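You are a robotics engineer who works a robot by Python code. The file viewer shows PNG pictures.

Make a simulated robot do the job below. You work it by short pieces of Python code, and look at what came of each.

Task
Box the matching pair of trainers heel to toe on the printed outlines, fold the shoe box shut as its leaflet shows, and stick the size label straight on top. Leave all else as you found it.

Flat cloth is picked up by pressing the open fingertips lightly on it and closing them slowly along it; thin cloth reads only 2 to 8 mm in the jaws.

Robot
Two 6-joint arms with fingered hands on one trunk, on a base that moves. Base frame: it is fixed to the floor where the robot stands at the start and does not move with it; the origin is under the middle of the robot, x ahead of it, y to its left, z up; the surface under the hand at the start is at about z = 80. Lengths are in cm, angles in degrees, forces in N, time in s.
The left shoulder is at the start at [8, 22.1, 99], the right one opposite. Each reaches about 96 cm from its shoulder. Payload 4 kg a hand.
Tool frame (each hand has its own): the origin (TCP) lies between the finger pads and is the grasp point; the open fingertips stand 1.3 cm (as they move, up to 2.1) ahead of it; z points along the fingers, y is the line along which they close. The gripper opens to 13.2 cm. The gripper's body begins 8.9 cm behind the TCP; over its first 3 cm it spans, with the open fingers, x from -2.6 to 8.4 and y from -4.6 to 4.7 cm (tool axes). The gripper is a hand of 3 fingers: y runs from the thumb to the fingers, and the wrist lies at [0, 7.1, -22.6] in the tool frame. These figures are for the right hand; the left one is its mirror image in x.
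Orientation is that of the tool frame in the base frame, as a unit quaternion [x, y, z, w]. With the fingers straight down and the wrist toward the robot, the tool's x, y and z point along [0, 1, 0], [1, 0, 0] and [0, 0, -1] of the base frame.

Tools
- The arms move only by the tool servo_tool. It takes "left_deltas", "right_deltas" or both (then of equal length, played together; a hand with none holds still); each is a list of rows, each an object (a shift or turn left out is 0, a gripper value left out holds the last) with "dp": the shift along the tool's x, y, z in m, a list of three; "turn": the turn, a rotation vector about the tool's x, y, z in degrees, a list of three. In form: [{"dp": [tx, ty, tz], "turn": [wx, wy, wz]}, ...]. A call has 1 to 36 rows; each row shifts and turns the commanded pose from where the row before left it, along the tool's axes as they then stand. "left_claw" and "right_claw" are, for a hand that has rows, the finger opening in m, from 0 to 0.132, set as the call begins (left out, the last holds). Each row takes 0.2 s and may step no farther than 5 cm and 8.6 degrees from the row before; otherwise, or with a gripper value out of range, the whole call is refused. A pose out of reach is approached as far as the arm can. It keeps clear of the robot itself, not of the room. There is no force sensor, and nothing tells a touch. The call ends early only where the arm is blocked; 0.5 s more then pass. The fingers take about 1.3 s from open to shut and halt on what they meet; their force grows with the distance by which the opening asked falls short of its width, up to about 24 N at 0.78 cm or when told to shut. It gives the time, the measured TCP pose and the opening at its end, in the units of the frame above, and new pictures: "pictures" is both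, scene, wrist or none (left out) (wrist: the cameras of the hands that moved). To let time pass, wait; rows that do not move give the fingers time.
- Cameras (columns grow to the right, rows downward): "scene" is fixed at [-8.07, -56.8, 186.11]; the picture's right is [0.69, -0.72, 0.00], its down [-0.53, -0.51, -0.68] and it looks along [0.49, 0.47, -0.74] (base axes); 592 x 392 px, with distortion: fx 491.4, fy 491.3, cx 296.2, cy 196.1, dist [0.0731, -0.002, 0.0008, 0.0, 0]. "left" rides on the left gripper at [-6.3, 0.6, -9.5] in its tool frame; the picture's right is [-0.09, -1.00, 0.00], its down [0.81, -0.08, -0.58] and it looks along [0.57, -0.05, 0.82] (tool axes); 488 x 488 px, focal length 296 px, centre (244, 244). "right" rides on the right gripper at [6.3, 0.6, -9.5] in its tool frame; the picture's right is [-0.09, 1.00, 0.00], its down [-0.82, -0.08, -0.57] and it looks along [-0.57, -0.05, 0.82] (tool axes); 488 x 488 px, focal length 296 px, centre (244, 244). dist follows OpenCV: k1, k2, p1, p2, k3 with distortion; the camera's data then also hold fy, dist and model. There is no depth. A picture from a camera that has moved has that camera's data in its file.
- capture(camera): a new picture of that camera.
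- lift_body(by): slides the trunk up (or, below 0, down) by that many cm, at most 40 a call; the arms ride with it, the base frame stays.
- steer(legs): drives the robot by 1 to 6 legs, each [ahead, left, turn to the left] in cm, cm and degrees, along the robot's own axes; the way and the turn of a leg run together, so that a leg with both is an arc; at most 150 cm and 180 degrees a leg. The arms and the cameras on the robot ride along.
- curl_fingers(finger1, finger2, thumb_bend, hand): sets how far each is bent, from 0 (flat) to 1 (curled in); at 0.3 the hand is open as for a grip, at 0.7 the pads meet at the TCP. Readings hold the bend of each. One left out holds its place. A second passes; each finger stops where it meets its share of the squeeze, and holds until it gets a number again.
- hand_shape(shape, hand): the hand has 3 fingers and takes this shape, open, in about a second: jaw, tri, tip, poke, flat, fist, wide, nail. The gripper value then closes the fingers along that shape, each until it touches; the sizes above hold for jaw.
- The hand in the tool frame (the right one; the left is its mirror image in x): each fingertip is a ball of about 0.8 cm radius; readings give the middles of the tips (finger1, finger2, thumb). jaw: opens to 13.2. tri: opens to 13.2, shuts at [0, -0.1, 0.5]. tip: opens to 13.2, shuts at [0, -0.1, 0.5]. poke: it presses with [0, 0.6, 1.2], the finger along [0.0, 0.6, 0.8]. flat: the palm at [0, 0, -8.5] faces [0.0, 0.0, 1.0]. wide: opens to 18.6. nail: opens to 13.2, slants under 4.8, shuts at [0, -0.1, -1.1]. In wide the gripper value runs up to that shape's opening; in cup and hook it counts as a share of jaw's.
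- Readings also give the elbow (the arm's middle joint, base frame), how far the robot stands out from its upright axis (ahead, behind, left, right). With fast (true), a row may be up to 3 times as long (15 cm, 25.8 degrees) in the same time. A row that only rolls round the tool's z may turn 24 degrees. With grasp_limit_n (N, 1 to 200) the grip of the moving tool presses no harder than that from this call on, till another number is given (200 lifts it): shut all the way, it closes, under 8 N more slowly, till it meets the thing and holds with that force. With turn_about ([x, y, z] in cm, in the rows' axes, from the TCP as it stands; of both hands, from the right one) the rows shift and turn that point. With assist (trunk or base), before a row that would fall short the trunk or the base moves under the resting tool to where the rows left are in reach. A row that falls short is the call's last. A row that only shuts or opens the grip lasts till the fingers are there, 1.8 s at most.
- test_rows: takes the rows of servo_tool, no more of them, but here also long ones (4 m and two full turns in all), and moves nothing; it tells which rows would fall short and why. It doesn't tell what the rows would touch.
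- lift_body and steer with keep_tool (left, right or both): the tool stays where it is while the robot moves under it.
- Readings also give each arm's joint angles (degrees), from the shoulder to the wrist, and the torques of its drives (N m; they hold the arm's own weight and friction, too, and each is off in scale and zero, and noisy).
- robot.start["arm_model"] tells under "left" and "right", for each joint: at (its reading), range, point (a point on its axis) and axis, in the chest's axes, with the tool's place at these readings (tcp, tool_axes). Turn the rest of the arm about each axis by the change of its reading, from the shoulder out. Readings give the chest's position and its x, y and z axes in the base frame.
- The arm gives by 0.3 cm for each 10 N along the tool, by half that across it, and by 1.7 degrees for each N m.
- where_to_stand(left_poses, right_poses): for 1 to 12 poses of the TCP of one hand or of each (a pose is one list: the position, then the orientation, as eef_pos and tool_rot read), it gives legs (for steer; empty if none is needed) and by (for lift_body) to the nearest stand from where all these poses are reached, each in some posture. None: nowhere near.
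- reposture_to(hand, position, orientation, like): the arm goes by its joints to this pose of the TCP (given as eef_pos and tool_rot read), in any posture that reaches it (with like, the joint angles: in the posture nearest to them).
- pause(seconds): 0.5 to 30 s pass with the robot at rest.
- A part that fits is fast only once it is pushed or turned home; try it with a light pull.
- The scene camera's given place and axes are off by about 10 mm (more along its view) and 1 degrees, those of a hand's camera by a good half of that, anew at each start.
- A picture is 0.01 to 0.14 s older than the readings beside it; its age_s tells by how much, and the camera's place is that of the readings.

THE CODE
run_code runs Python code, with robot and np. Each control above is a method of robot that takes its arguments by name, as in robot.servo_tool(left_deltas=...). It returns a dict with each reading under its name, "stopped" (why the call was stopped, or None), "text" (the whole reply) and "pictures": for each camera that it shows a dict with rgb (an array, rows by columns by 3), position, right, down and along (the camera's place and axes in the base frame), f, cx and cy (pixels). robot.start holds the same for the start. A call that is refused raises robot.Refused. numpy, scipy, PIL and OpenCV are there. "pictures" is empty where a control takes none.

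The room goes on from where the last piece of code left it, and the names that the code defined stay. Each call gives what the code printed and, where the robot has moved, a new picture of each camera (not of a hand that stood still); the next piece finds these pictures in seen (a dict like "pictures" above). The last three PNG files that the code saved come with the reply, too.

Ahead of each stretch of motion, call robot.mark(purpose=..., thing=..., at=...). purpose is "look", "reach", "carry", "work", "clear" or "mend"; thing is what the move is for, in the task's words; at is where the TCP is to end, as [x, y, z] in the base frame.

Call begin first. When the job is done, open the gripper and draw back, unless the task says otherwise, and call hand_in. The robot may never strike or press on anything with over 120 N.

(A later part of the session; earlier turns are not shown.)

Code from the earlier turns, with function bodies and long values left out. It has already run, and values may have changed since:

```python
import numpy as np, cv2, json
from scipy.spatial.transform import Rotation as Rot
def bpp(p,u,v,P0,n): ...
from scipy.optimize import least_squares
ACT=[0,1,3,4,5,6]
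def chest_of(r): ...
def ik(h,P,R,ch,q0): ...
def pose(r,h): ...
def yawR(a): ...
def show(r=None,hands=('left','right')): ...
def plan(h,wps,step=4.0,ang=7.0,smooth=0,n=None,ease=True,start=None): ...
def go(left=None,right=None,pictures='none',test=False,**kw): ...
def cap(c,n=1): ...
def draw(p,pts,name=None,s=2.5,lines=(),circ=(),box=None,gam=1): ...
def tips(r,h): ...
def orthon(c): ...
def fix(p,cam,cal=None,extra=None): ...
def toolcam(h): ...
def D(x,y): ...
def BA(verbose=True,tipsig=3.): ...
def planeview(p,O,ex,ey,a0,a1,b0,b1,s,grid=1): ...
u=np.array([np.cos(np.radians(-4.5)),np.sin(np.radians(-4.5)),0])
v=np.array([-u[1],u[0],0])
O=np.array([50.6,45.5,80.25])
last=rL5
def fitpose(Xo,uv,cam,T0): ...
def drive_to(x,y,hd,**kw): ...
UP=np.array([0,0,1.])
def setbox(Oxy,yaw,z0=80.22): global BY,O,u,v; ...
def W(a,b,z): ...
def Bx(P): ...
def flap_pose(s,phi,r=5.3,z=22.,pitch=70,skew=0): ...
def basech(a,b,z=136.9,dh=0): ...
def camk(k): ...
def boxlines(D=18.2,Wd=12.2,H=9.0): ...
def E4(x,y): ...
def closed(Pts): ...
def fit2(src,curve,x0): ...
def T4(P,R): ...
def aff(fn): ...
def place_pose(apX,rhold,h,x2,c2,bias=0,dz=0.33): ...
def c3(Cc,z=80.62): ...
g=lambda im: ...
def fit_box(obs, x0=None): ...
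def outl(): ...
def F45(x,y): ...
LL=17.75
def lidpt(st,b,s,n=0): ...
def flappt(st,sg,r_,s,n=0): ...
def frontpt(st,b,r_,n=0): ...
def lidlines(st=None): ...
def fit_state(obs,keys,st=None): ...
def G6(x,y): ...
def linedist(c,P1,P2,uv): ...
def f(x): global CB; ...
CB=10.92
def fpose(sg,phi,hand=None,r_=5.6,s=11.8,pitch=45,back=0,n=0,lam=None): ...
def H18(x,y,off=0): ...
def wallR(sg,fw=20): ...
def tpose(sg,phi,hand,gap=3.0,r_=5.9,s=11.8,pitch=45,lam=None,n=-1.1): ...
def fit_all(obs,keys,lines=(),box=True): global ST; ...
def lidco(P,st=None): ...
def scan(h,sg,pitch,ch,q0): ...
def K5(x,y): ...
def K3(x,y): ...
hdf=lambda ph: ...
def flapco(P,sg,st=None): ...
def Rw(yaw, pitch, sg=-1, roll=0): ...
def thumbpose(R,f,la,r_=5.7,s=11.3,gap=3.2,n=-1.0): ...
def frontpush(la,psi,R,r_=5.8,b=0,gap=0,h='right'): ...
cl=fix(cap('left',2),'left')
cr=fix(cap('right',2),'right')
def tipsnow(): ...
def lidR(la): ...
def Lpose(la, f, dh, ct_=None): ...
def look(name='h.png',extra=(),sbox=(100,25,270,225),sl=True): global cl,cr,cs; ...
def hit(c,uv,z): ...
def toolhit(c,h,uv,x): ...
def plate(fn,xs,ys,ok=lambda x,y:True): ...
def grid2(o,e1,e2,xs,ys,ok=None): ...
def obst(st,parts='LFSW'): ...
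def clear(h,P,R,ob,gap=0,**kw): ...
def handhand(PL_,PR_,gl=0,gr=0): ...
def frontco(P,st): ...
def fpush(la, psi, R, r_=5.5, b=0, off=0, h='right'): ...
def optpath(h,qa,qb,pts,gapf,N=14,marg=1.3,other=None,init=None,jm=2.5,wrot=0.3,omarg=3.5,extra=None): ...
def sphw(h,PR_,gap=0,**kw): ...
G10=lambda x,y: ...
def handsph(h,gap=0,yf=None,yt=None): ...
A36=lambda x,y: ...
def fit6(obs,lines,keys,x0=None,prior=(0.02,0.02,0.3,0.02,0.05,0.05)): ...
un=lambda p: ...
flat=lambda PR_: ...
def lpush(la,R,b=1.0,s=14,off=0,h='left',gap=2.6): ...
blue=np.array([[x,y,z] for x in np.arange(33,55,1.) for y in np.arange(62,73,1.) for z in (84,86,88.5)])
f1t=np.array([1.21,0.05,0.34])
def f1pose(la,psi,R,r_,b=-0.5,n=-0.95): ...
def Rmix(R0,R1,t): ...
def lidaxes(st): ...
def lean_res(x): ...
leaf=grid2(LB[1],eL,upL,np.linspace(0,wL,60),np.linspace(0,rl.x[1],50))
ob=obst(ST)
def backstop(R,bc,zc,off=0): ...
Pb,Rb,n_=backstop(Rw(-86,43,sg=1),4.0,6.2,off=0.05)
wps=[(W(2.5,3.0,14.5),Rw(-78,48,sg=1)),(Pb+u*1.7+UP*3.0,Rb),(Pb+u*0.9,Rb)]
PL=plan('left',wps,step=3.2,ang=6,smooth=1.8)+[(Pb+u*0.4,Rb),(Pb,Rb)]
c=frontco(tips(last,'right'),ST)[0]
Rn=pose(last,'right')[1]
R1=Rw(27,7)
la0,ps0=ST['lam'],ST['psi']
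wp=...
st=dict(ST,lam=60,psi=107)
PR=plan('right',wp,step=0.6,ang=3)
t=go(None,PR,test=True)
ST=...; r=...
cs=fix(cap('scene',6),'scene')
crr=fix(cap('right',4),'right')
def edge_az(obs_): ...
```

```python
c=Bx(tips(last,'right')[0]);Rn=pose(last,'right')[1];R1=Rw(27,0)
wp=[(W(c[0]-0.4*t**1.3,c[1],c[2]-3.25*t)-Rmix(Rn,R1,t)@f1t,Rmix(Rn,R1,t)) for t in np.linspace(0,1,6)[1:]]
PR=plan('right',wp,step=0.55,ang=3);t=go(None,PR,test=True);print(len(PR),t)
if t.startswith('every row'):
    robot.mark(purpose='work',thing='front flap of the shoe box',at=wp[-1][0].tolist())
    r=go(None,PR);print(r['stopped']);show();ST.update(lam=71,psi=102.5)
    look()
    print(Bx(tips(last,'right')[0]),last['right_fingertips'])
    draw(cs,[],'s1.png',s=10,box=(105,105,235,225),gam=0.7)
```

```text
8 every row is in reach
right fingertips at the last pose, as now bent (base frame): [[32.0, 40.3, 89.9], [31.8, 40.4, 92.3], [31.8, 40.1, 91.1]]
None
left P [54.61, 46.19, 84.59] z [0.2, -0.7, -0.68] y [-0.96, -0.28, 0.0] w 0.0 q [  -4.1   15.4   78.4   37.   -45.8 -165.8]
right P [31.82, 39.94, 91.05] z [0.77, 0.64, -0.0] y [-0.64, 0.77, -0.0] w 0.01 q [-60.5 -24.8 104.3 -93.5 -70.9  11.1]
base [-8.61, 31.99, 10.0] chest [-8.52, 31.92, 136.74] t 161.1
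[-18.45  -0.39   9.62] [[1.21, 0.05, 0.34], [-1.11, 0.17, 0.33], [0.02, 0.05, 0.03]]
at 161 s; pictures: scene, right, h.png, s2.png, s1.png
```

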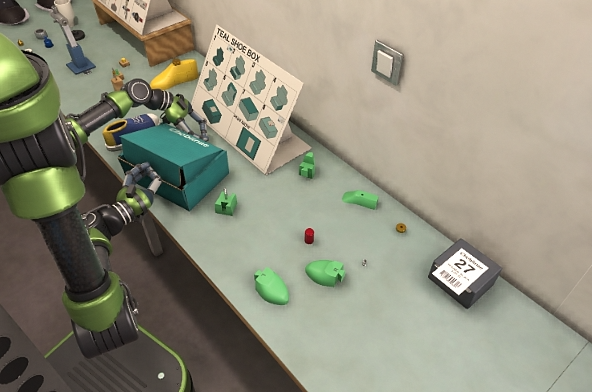

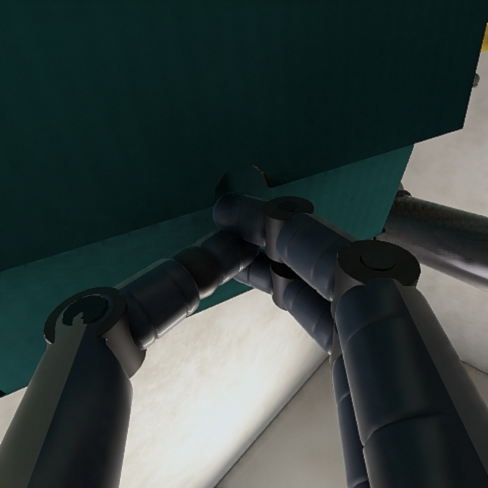

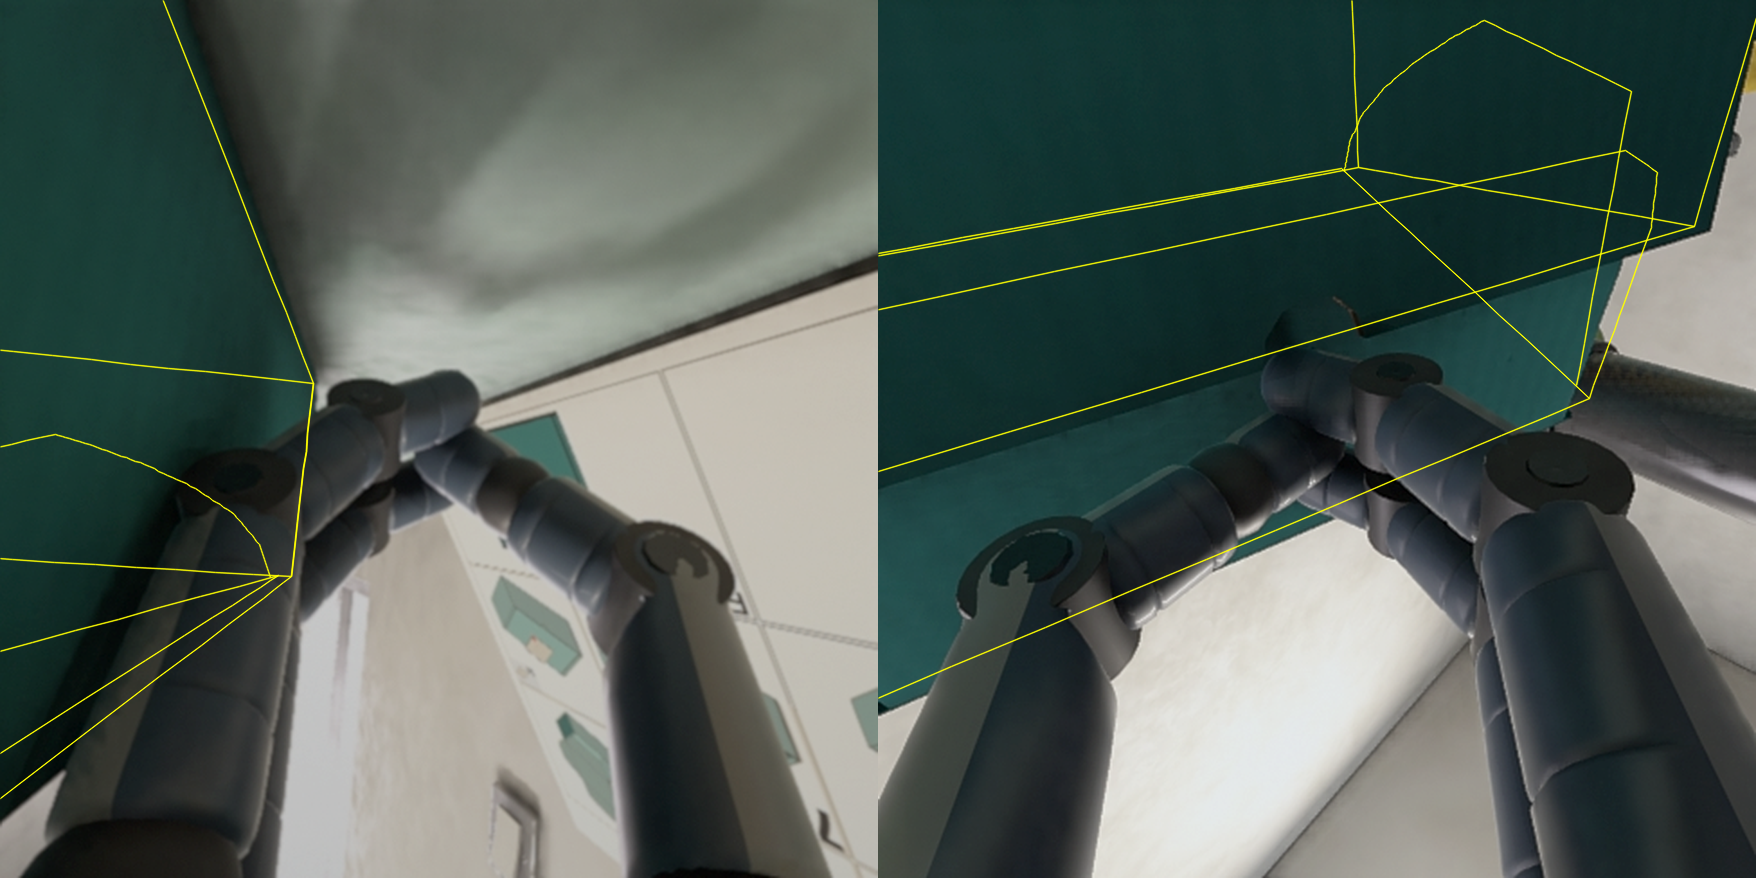

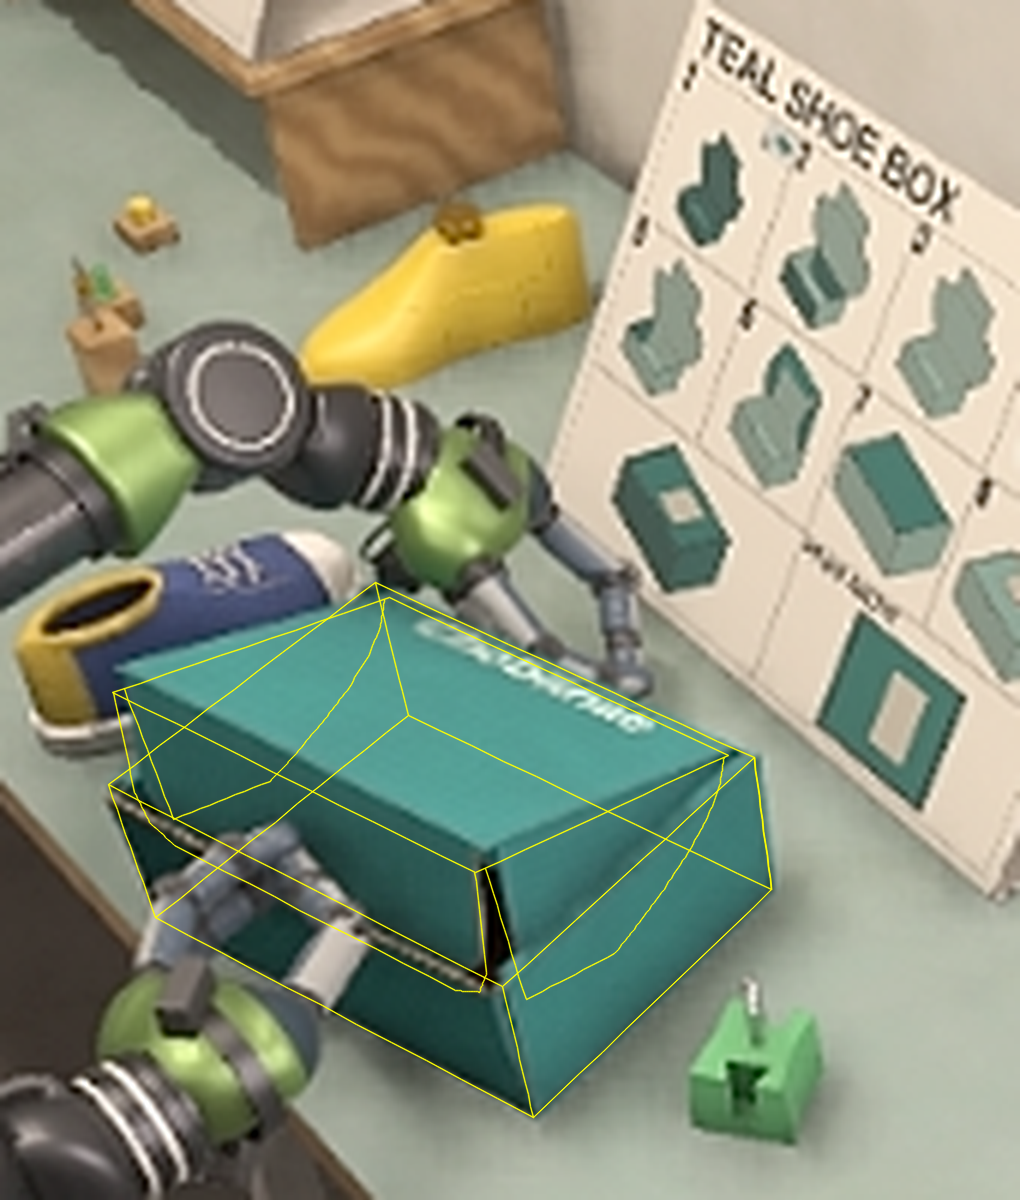

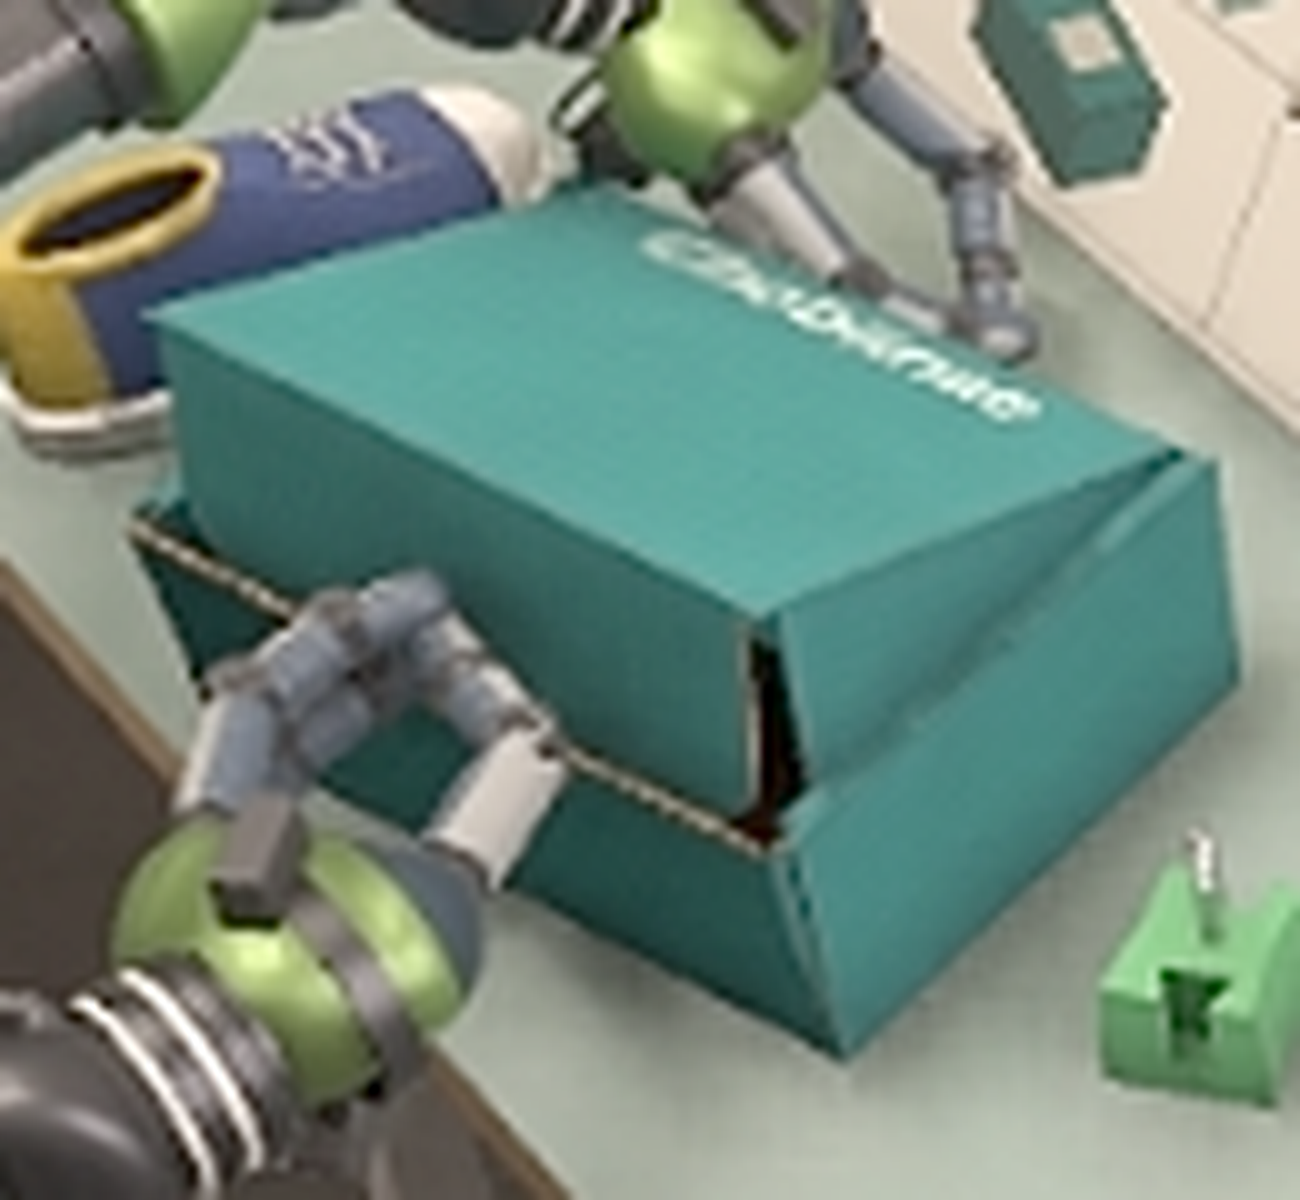

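```python
ST.update(lam=67.5)
obs=[(cs,lambda s:W(-18.1,-12.2,0.05),*G10(848,1064)),(cs,lambda s:W(-0.1,-12.2,0.05),*G10(1242,678)),(cs,lambda s:W(-0.1,-12.2,9.0),*G10(1218,460)),
(cs,lambda s:lidpt(s,-CB,17.3),*G10(783,612)),(cs,lambda s:lidpt(s,CB+0.15,LL,-0.15),*G10(143,318)),(cs,lambda s:lidpt(s,-CB,0.3),*G10(1175,453))]
lines=[(cr,lambda s:(frontpt(s,-8,-0.1,-0.15),frontpt(s,8,-0.1,-0.15)),*H18(*p,878)) for p in [(900,708),(1300,532)]]+[(cl,lambda s:(W(0,-8,0),W(0,8,0)),*H18(*p,0)) for p in [(185,0),(312,345)]]
T6,st6,x6=fit6(obs,lines,['lam'],prior=(0.05,0.05,5,0.05,5,5))
o6=T6(W(0,0,0));e6=T6(W(1,0,0))-o6;setbox(o6[:2],np.degrees(np.arctan2(e6[1],e6[0])));ST=st6;print(O,BY,ST['lam'])
_hs=handsph
def handsph(h,gap=0,yf=None,yt=None):
    if gap<=3.3: return _hs(h,gap,yf,yt)
    S,nm=_hs(h,3.2);m=1 if h=='right' else -1;t=(gap-3.2)/10;k=0
    A=np.array([(2.4,0.5,0.8),(3.85,-1.37,0.85),(4.65,-4.63,1.1),(2.6,-9,1.15)]);Bq=np.array([(7.4,0.45,0.8),(7.35,-1.9,0.85),(6.4,-5.3,1.1),(2.6,-9,1.15)]);pts=A*(1-t)+Bq*t
    for x,sg in ((1.2*m,1),(-1.2*m,1),(0,-1)):
        for a_,b_ in zip(pts[:-1],pts[1:]):
            for tt in np.linspace(0,1,6)[:-1]:
                p=a_*(1-tt)+b_*tt;S[k]=[x,sg*(p[0]+(0.1 if sg<0 else 0)),p[1],p[2]];k+=1
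    return S,nm
fl1=np.array([-1.2,7.4,0.5]);tl=np.array([0,-7.5,0.4])
def tiltv(d): return Rot.from_rotvec(v*np.radians(d)).as_matrix()
ch=chest_of(last)
for yw,pt,tv in [(-90,60,9),(-80,60,9),(-75,55,9),(-80,68,8),(-72,62,9)]:
    R=tiltv(tv)@Rw(yw,pt,sg=1)
    d=np.stack([u,v,UP])@(R@(fl1-tl));s_=-(1.05+d[0])-0.38
    for la in (ST['lam'],91):
        P=lidpt(dict(ST,lam=la),-1.5,s_,-0.95)-R@fl1;q1,e=ik('left',P,R,ch,last['left_joint angles'])
        print(yw,pt,tv,'s %.1f'%s_,'thumb',Bx(P+R@tl),q1[ACT],'e%.1f'%e,{k:x for k,x in clear('left',P,R,obst(dict(ST,lam=la,psi=95),'LW'),13.2).items()},handhand((P,R),pose(last,'right'),13.2,0))
```

```text
da,db,dz,yaw,roll,pitch [ 0.36 -0.22 -0.    0.25 -0.   -0.  ] {'lam': np.float64(67.8)}
[ 1.7 -1.8  0.8  0.2 -0.1  0.1 -1.9  0.1  1.2 -1.1 -0.9  0.7  1.7 -1.  -0.   2.3]
[50.3  44.52 80.22] 12.96684790613582 67.77097900970888
-90 60 9 s 13.4 thumb [ 2.4  -2.49 13.13] [ -14.78   14.34  105.71   11.82  -80.83 -146.75] e0.0 {'lid': (0.05, 'f1'), 'walls': (3.88, 'th')} (5.5, 'f1', 'f2')
-90 60 9 s 13.4 thumb [ 1.03 -2.49  7.9 ] [ -15.34    9.76  102.66   11.82  -73.25 -147.85] e0.0 {'lid': (0.05, 'f1'), 'walls': (0.08, 'th')} (3.6, 'f1', 'f1')
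-80 60 9 s 13.3 thumb [ 2.4   0.11 13.12] [ -15.63   12.24  109.13    3.7   -81.47 -138.03] e0.0 {'lid': (0.05, 'f1'), 'walls': (3.87, 'th')} (5.5, 'f1', 'f2')
-80 60 9 s 13.3 thumb [1.03 0.11 7.91] [ -16.23    7.52  106.04    3.41  -73.65 -137.98] e0.0 {'lid': (0.06, 'f1'), 'walls': (0.08, 'th')} (3.6, 'f1.1', 'f2')
-75 55 9 s 13.1 thumb [ 2.38  1.46 13.16] [ -14.2     9.31  111.53    3.55  -78.32 -132.66] e0.0 {'lid': (0.05, 'f1'), 'walls': (3.9, 'th')} (5.6, 'f1', 'f2')
-75 55 9 s 13.1 thumb [1.03 1.46 8.03] [ -14.78    4.68  108.22    3.27  -70.37 -132.62] e0.0 {'lid': (0.05, 'f1'), 'walls': (0.03, 'th.0')} (3.6, 'f1.1', 'f2')
-80 68 8 s 13.4 thumb [ 2.4   0.03 13.24] [ -19.09   14.84  107.72   -3.39  -85.74 -139.88] e0.0 {'lid': (0.06, 'f1'), 'walls': (3.97, 'th')} (5.5, 'f1', 'f2')
-80 68 8 s 13.4 thumb [1.03 0.03 8.02] [ -19.78   10.02  104.93   -3.88  -78.18 -138.78] e0.0 {'lid': (0.06, 'f1'), 'walls': (0.09, 'th')} (3.6, 'f1.1', 'f2')
-72 62 9 s 13.0 thumb [ 2.37  2.14 13.01] [ -17.25   11.92  110.31   -4.39  -83.88 -131.66] e0.0 {'lid': (0.05, 'f1'), 'walls': (3.75, 'th')} (5.8, 'f1', 'f2')
-72 62 9 s 13.0 thumb [1.03 2.14 7.94] [ -17.9     7.22  107.38   -4.91  -76.32 -130.45] e0.0 {'lid': (0.06, 'f1'), 'walls': (0.05, 'th.0')} (3.8, 'f1.1', 'f2')
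at 161 s; pictures: none, as the robot has not moved
```

```python
Rt=tiltv(9)@Rw(-82,62,sg=1);d=np.stack([u,v,UP])@(Rt@(fl1-tl));s_=-(1.1+d[0])-0.38;print(s_)
def Ltop(la,off=0): return lidpt(dict(ST,lam=la),-0.5,s_,-0.95-off)-Rt@fl1,Rt
Pn,Rn=pose(last,'left');ob=obst(ST,'LSW');ob['blue']=blue;ob['leaf']=leaf
m1=(W(4.0,0.8,14.0),Rmix(Rn,Rt,0.6))
P1=plan('left',[(Pn+u*0.9+UP*1.0,Rn),(W(5.6,0.6,9.5),Rmix(Rn,Rt,0.2)),m1],step=3.0,ang=6,smooth=1.0)
P2=plan('left',[(W(0.5,0.8,17.0),Rmix(Rn,Rt,0.9)),(Ltop(ST['lam'],2.2)[0]+u*0.6,Rt),Ltop(ST['lam'],0.8)],n=8,smooth=1.5,start=m1)
q1=np.array(last['left_joint angles'])
for i,(P,R) in enumerate(P1+P2):
    q1,e=ik('left',P,R,ch,q1);g=0 if i<len(P1) else 13.2
    print(i,Bx(P),q1[ACT],'e%.1f'%e,{k:x for k,x in clear('left',P,R,ob,g).items() if x[0]<3})
print(go(P1+P2,None,test=True))
```

```text
13.334468203566349
0 [5.27 0.65 5.41] [  -4.04   16.81   78.13   35.93  -47.01 -164.73] e0.0 {'lid': (0.75, 'f2.2'), 'walls': (0.26, 'f1.2'), 'blue': (2.3, 'cam')}
1 [5.55 0.62 7.91] [  -4.72   17.88   81.98   30.37  -51.92 -159.33] e0.0 {'lid': (1.21, 'f1.2'), 'walls': (0.84, 'f1.2'), 'blue': (2.95, 'cam')}
2 [ 5.27  0.64 10.42] [  -5.77   18.85   86.45   24.38  -58.2  -154.14] e0.0 {'lid': (2.78, 'f1.1'), 'walls': (2.46, 'f1.1')}
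3 [ 4.42  0.75 12.81] [  -7.24   19.89   91.1    18.2   -65.88 -149.71] e0.0 {}
4 [ 4.   0.8 14. ] [  -8.     20.64   93.04   15.52  -69.78 -148.07] e0.0 {}
5 [ 3.45  0.8  14.47] [  -8.45   20.48   94.52   14.31  -71.64 -147.3 ] e0.0 {'lid': (2.63, 'f1')}
6 [ 2.36  0.8  15.41] [  -9.38   20.28   97.34   12.01  -75.4  -145.96] e0.0 {}
7 [ 1.24  0.78 16.31] [ -10.37   20.13   99.98    9.84  -79.1  -144.82] e0.0 {}
8 [-0.09  0.6  16.82] [ -11.51   19.45  102.57    7.96  -81.98 -143.79] e0.0 {}
9 [-1.48  0.25 16.81] [ -12.69   18.17  104.85    6.56  -83.53 -142.84] e0.0 {}
10 [-2.84 -0.09 16.54] [ -13.83   16.64  106.85    5.39  -84.42 -141.97] e0.0 {'lid': (2.59, 'f1')}
11 [-4.08 -0.29 15.87] [ -14.68   14.84  108.37    4.6   -84.36 -141.36] e0.0 {'lid': (1.53, 'f1')}
12 [-4.56 -0.29 15.33] [ -14.87   13.85  108.77    4.49  -83.76 -141.25] e0.0 {'lid': (0.85, 'f1')}
every row is in reach
left fingertips at the last pose, as now bent (base frame): [[45.3, 44.1, 94.8], [46.2, 42.1, 95.9], [46.0, 43.3, 95.5]]
at 161 s; pictures: scene
```

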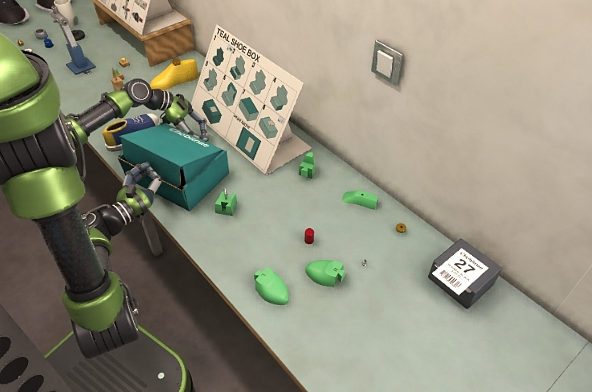

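```python
P1=[(Pn+u*0.8+UP*0.1,Rn)]+plan('left',[(Pn+u*1.3+UP*1.5,Rn),(W(5.8,0.6,9.5),Rmix(Rn,Rt,0.2)),m1],step=3.0,ang=6,smooth=1.0,start=(Pn+u*0.8+UP*0.1,Rn),ease=False)
robot.mark(purpose='reach',thing='lid of the shoe box',at=P2[-1][0].tolist())
r=go(P1,None);print(r['stopped'])
P2=plan('left',[(W(0.5,0.8,17.0),Rmix(Rn,Rt,0.9)),(Ltop(ST['lam'],2.2)[0]+u*0.6,Rt),Ltop(ST['lam'],0.9)],n=8,smooth=1.5)
r=go(P2,None,left_claw=0.132);print(r['stopped']);show()
look()
print(last['left_fingertips'],lidco(tips(last,'left')).round(2).tolist(),Bx(tips(last,'left')[2]))
draw(cs,[],'s1.png',s=10,box=(105,105,235,225),gam=0.7)
```

```text
None
None
left P [46.04, 43.32, 95.8] z [0.03, -0.47, -0.88] y [-0.93, -0.35, 0.15] w 13.17 q [ -14.7   14.   108.9    5.   -84.  -141.8]
right P [31.87, 40.03, 91.06] z [0.77, 0.64, -0.0] y [-0.64, 0.77, 0.0] w 0.01 q [-60.4 -24.8 104.2 -93.5 -70.8  11.1]
base [-8.61, 31.99, 10.0] chest [-8.58, 31.97, 136.98] t 165.0
[[-1.24, 7.4, 0.47], [1.28, 7.44, 0.51], [-0.02, -7.48, 0.48]] [[-0.31, 13.31, -2.04], [-2.54, 13.33, -3.21], [0.54, -1.06, -6.0]] [ 2.87  0.54 13.99]
at 165 s; pictures: scene, left, h.png, s2.png, s1.png
```

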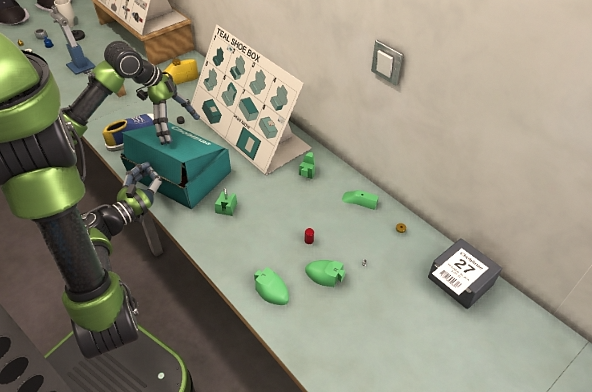

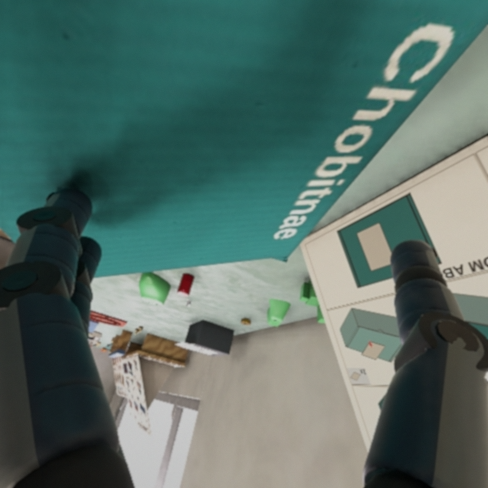

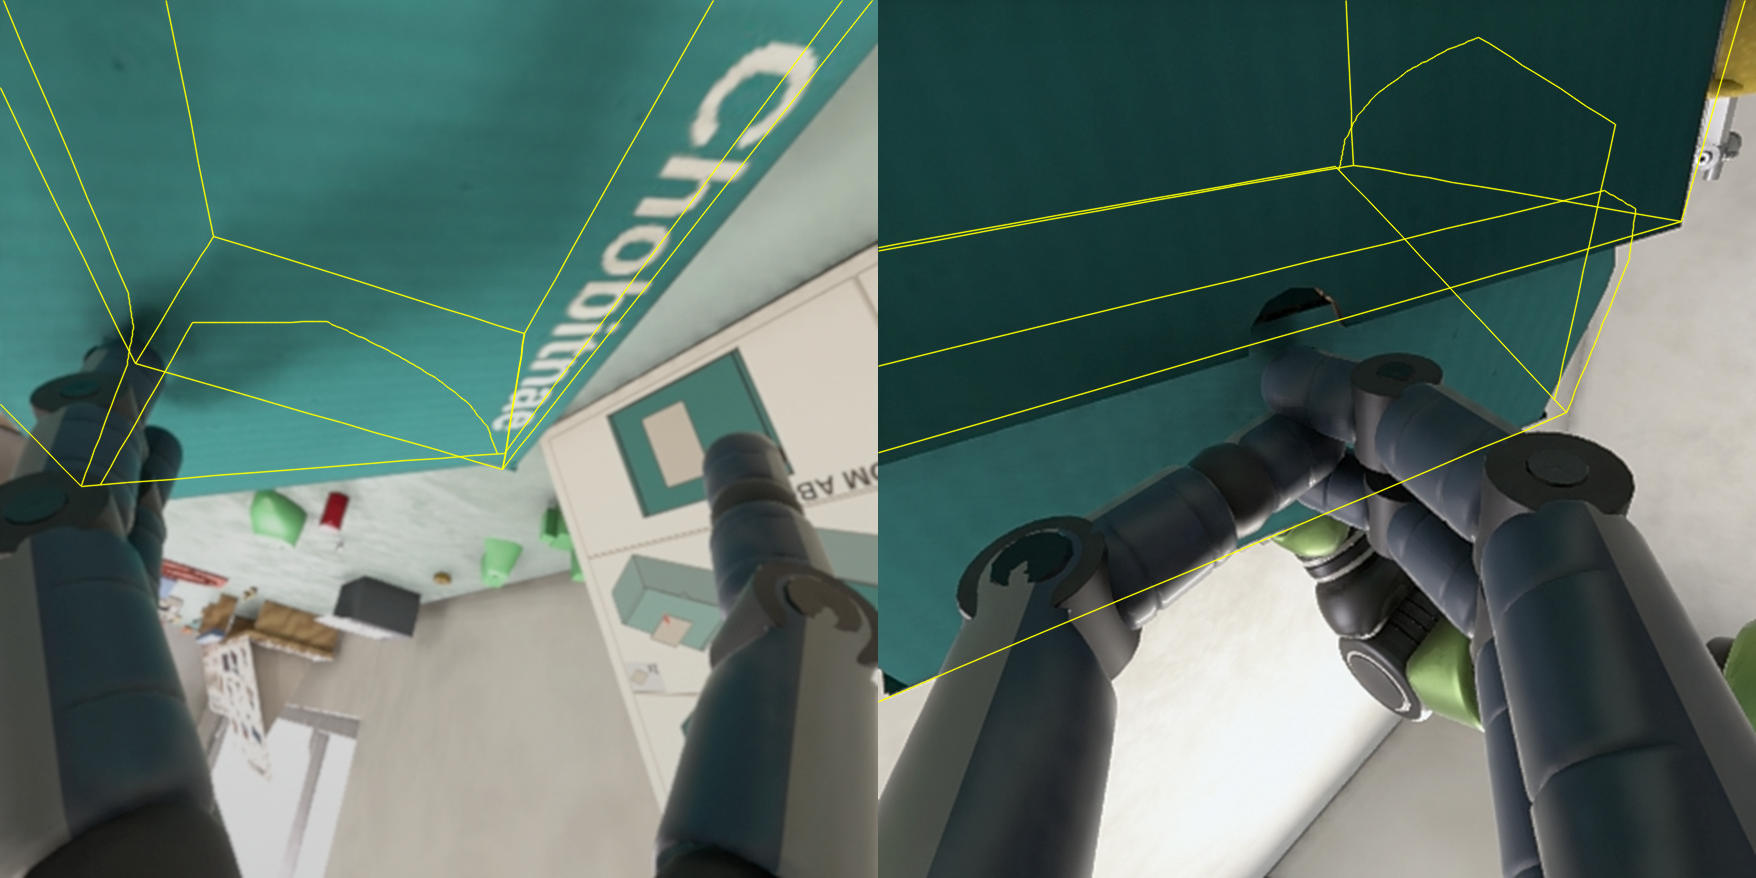

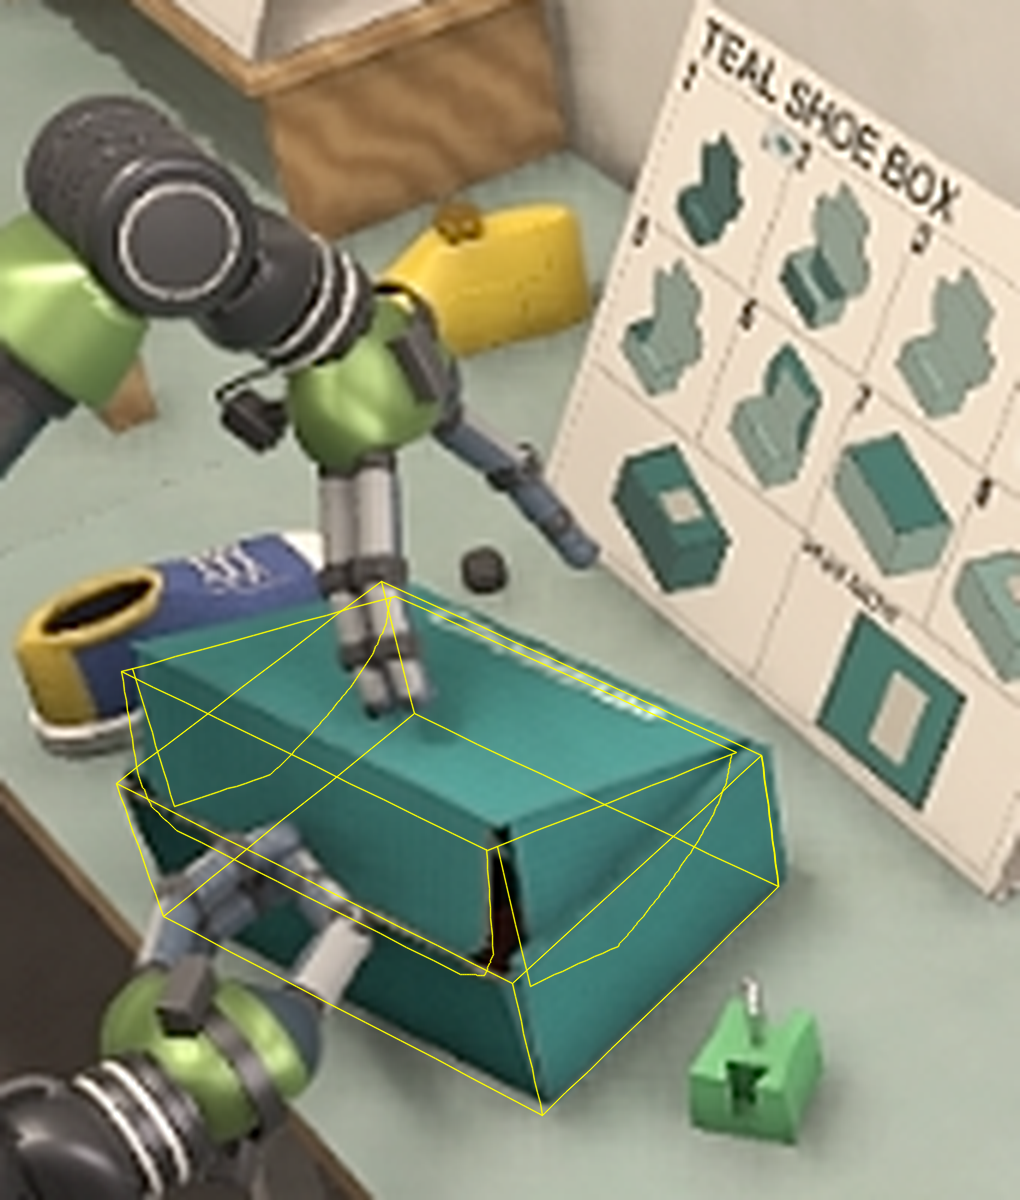

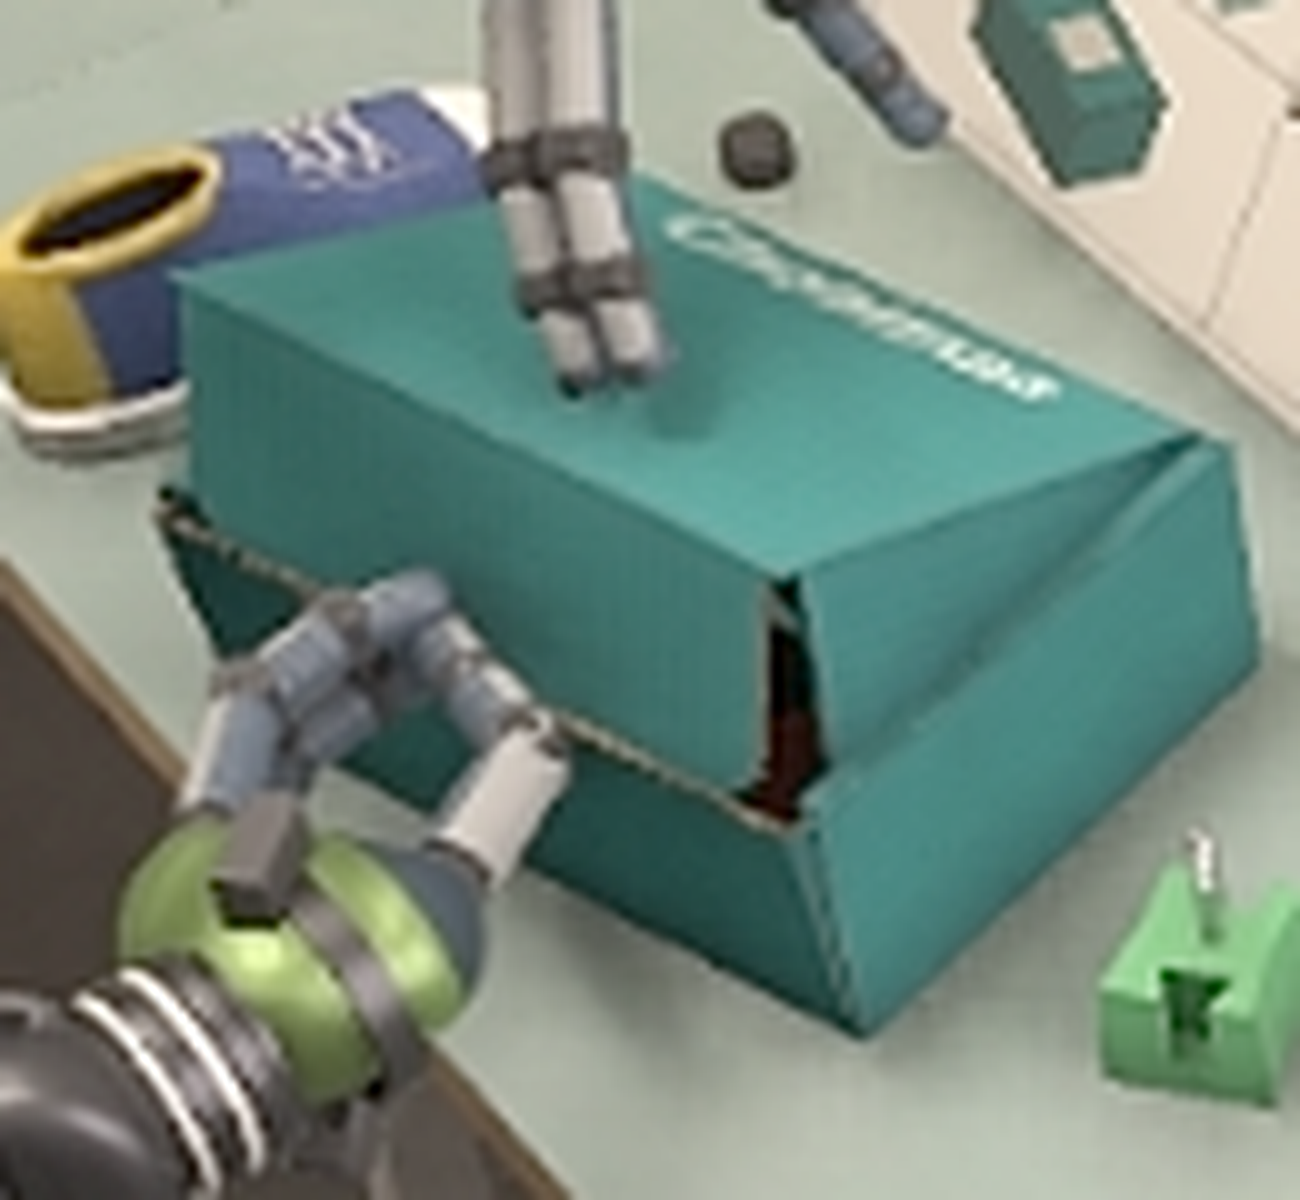

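```python
ST.update(lam=65.5)
obs=[(cs,lambda s:W(-18.1,-12.2,0.05),*G10(866,1044)),(cs,lambda s:W(-0.1,-12.2,0.05),*G10(1260,660)),(cs,lambda s:W(-0.1,-12.2,9.0),*G10(1235,444)),
(cs,lambda s:lidpt(s,-CB,17.3),*G10(802,574)),(cs,lambda s:lidpt(s,CB+0.15,LL,-0.15),*G10(170,274)),(cs,lambda s:lidpt(s,-CB,0.3),*G10(1195,437))]
lines=[(cr,lambda s:(frontpt(s,-8,-0.1,-0.15),frontpt(s,8,-0.1,-0.15)),*H18(*p,878)) for p in [(900,692),(1270,540)]]+[(cl,lambda s:(lidpt(s,-8,-0.15,-0.15),lidpt(s,8,-0.15,-0.15)),*H18(*p,0)) for p in [(878,40),(560,420)]]+[(cl,lambda s:(lidpt(s,-CB-0.15,3,-0.15),lidpt(s,-CB-0.15,15,-0.15)),*H18(*p,0)) for p in [(190,497),(480,466)]]
T6,st6,x6=fit6(obs,lines,['lam'],prior=(0.02,0.02,5,0.05,5,5))
o6=T6(W(0,0,0));e6=T6(W(1,0,0))-o6;setbox(o6[:2],np.degrees(np.arctan2(e6[1],e6[0])));ST=st6;print(O,BY,ST['lam'])
print('wall',edge_az([(cr,H18(878,466,878)),(cr,H18(1240,357,878)),(cr,H18(1400,309,878)),(cr,H18(1670,228,878)),(cs,G10(590,726)),(cs,G10(780,826)),(cs,G10(200,537))]))
print('tip in notch',Bx(bpp(cr,*H18(1285,316,878),W(-18.6,0,0),u)),'f1',Bx(tips(last,'right')[0]))
print(lidco(tips(last,'left')).round(2).tolist(),Bx(tips(last,'left')[2]))
draw(cr,[],'a.png',s=8,box=(180,130,300,230),gam=0.45)
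```

```text
da,db,dz,yaw,roll,pitch [ 0.68  0.01  0.01 -0.32  0.   -0.  ] {'lam': np.float64(65.6)}
[ 0.9 -1.1  0.1  1.2 -0.5  0.7 -2.  -0.1  0.1 -0.2 -1.8  1.2  0.8  3.   0.4  2.1  2.3  0.2]
[51.03 44.65 80.22] 12.645438778347122 65.57706612882264
wall (array([-18.98,   9.16]), array([ 1. , -0.1, -0.4, -1.1,  0.8,  0.3, -1.1]))
tip in notch [-18.6    0.11   8.74] f1 [-19.43  -0.12   9.63]
[[-0.34, 14.05, -1.22], [-2.57, 14.11, -2.4], [0.6, -0.15, -5.72]] [ 2.12  0.6  13.99]
at 165 s; pictures: a.png
```

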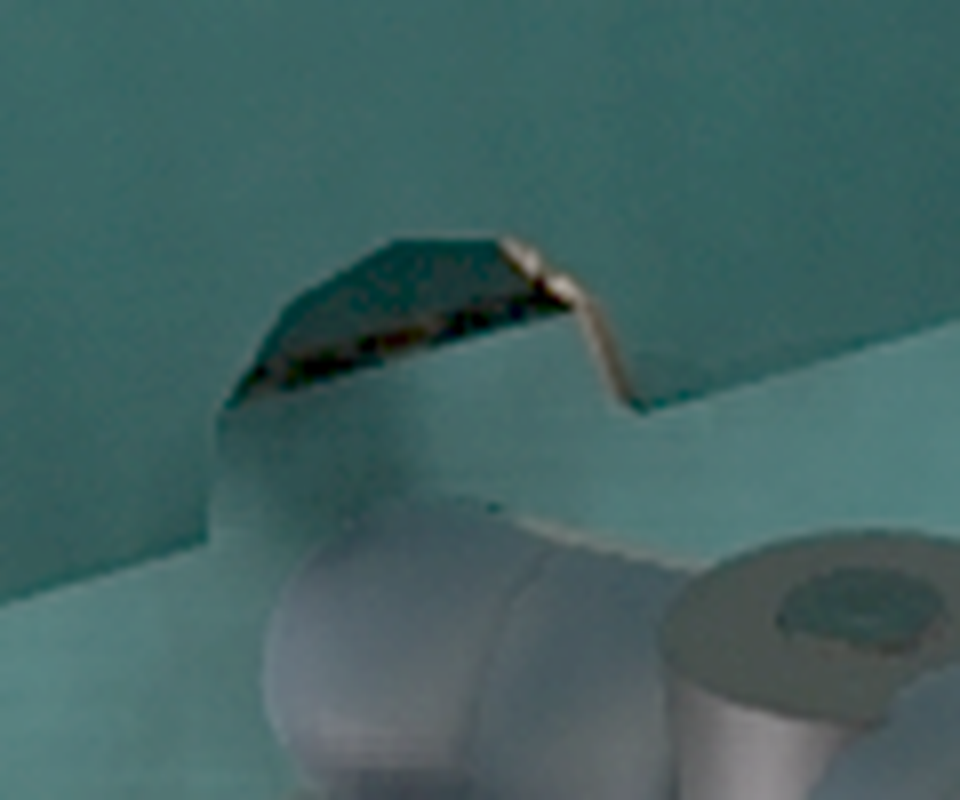

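```python
Rt=pose(last,'left')[1];fl1=np.array(last['left_fingertips'][0]);tl=np.array(last['left_fingertips'][2])
def Ltop(la,off=0,s=13.0): return lidpt(dict(ST,lam=la),-0.35,s,-0.95-off)-Rt@fl1,Rt
la0=ST['lam'];PL=[Ltop(la0,0.25,13.4),Ltop(la0,0.1)]+[Ltop(la) for la in (67.5,70.5,74,77.5,81,84,86.5,88.5,89.7,90.3)]
print('thumb',[Bx(P+R@tl)[[0,2]] for P,R in PL[-6:]])
Pr,Rr=pose(last,'right');Rp=Rw(22,25);f2t=np.array(last['right_fingertips'][1])
prep=(W(-20.7,-2.4,7.2)-Rp@f2t,Rp);FWA=-18.9
PR=[(Pr,Rr)]*5+plan('right',[(Pr-u*1.6,Rmix(Rr,Rp,0.25)),prep],n=7,smooth=0.8)
bench=grid2(np.array([29.3,51,80.1]),yawR(-5)@[1,0,0],yawR(-5)@[0,1,0],np.arange(0,14,.5),np.arange(-35,10,.5))
ob=obst(dict(ST,lam=85,psi=95),'FW');ob['bench']=bench;q1=np.array(last['right_joint angles'])
for P,R in PR[4:]:
    q1,e=ik('right',P,R,ch,q1);print(Bx(P),q1[ACT],{k:x for k,x in clear('right',P,R,ob).items() if x[0]<4})
t=go(PL,PR,test=True);print(t)
```

```text
thumb [array([ 1.72, 10.04]), array([1.58, 9.37]), array([1.49, 8.81]), array([1.44, 8.36]), array([1.42, 8.09]), array([1.41, 7.95])]
[-19.71  -0.31  10.84] [-60.16 -24.71 104.21 -93.42 -70.53  10.94] {'front': (0.43, 'f1'), 'walls': (-0.03, 'f1')}
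[-20.24  -0.31  10.84] [-61.71 -25.25 105.98 -90.95 -72.17   7.76] {'front': (0.99, 'f1'), 'walls': (0.37, 'f1')}
[-21.2   -0.37  10.73] [-64.35 -26.05 109.1  -86.44 -75.42   1.92] {'front': (2.02, 'f1'), 'walls': (1.27, 'f1')}
[-21.32  -0.88   9.84] [-64.15 -26.33 110.49 -82.81 -76.2   -2.59] {'front': (1.89, 'f2'), 'walls': (1.39, 'f1')}
[-21.33  -1.44   8.84] [-63.37 -26.4  111.53 -79.34 -76.72  -6.98] {'front': (1.77, 'f2'), 'walls': (1.19, 'f2')}
[-21.34  -2.     7.84] [-62.4  -26.31 112.4  -75.97 -77.35 -11.38] {'front': (1.7, 'f2'), 'walls': (0.87, 'f2')}
[-21.34  -2.56   6.83] [-61.25 -26.04 113.07 -72.72 -78.1  -15.8 ] {'front': (1.64, 'f2'), 'walls': (0.81, 'f2')}
[-21.35  -2.85   6.33] [-60.61 -25.84 113.34 -71.15 -78.52 -18.01] {'front': (1.61, 'f2'), 'walls': (0.78, 'f2')}
every row is in reach
left fingertips at the last pose, as now bent (base frame): [[38.1, 41.3, 89.9], [39.0, 39.3, 91.0], [52.3, 45.6, 88.3]]
right fingertips at the last pose, as now bent (base frame): [[30.5, 37.1, 85.4], [31.2, 37.8, 87.6], [30.8, 37.3, 86.6]]
at 165 s; pictures: scene
```

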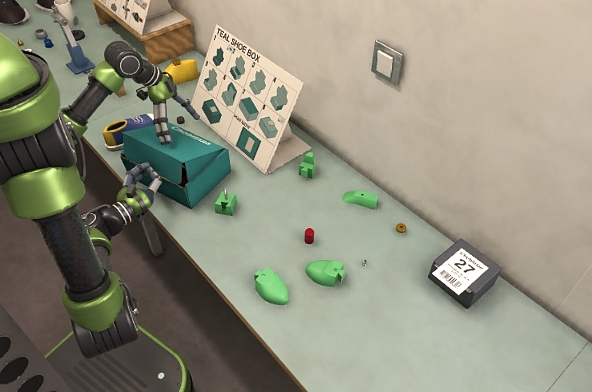

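```python
robot.mark(purpose='work',thing='lid of the shoe box',at=PL[-1][0].tolist())
r=go(PL[:7],PR[:7]);print(r['stopped']);show();ST.update(lam=81,psi=96)
print('left target',PL[6][0],lidco(tips(last,'left')).round(2).tolist(),last['left_fingertips'])
look()
draw(cs,[],'s1.png',s=10,box=(105,105,235,225),gam=0.7)
```

```text
None
left P [45.75, 43.24, 91.95] z [0.02, -0.47, -0.88] y [-0.92, -0.34, 0.16] w 13.16 q [ -14.8   11.5  105.4    5.1  -78.4 -142.2]
right P [30.43, 39.64, 90.94] z [0.78, 0.61, -0.11] y [-0.62, 0.79, 0.0] w 0.01 q [-64.9 -26.  108.8 -86.8 -76.2   2.3]
base [-8.61, 31.99, 10.0] chest [-8.54, 31.98, 136.94] t 167.1
left target [45.65 43.22 91.85] [[-0.34, 12.93, -1.11], [-2.57, 12.66, -2.26], [0.57, -1.97, -1.58]] [[-1.24, 7.4, 0.47], [1.28, 7.44, 0.51], [-0.02, -7.48, 0.48]]
at 167 s; pictures: scene, right, left, h.png, s2.png, s1.png
```

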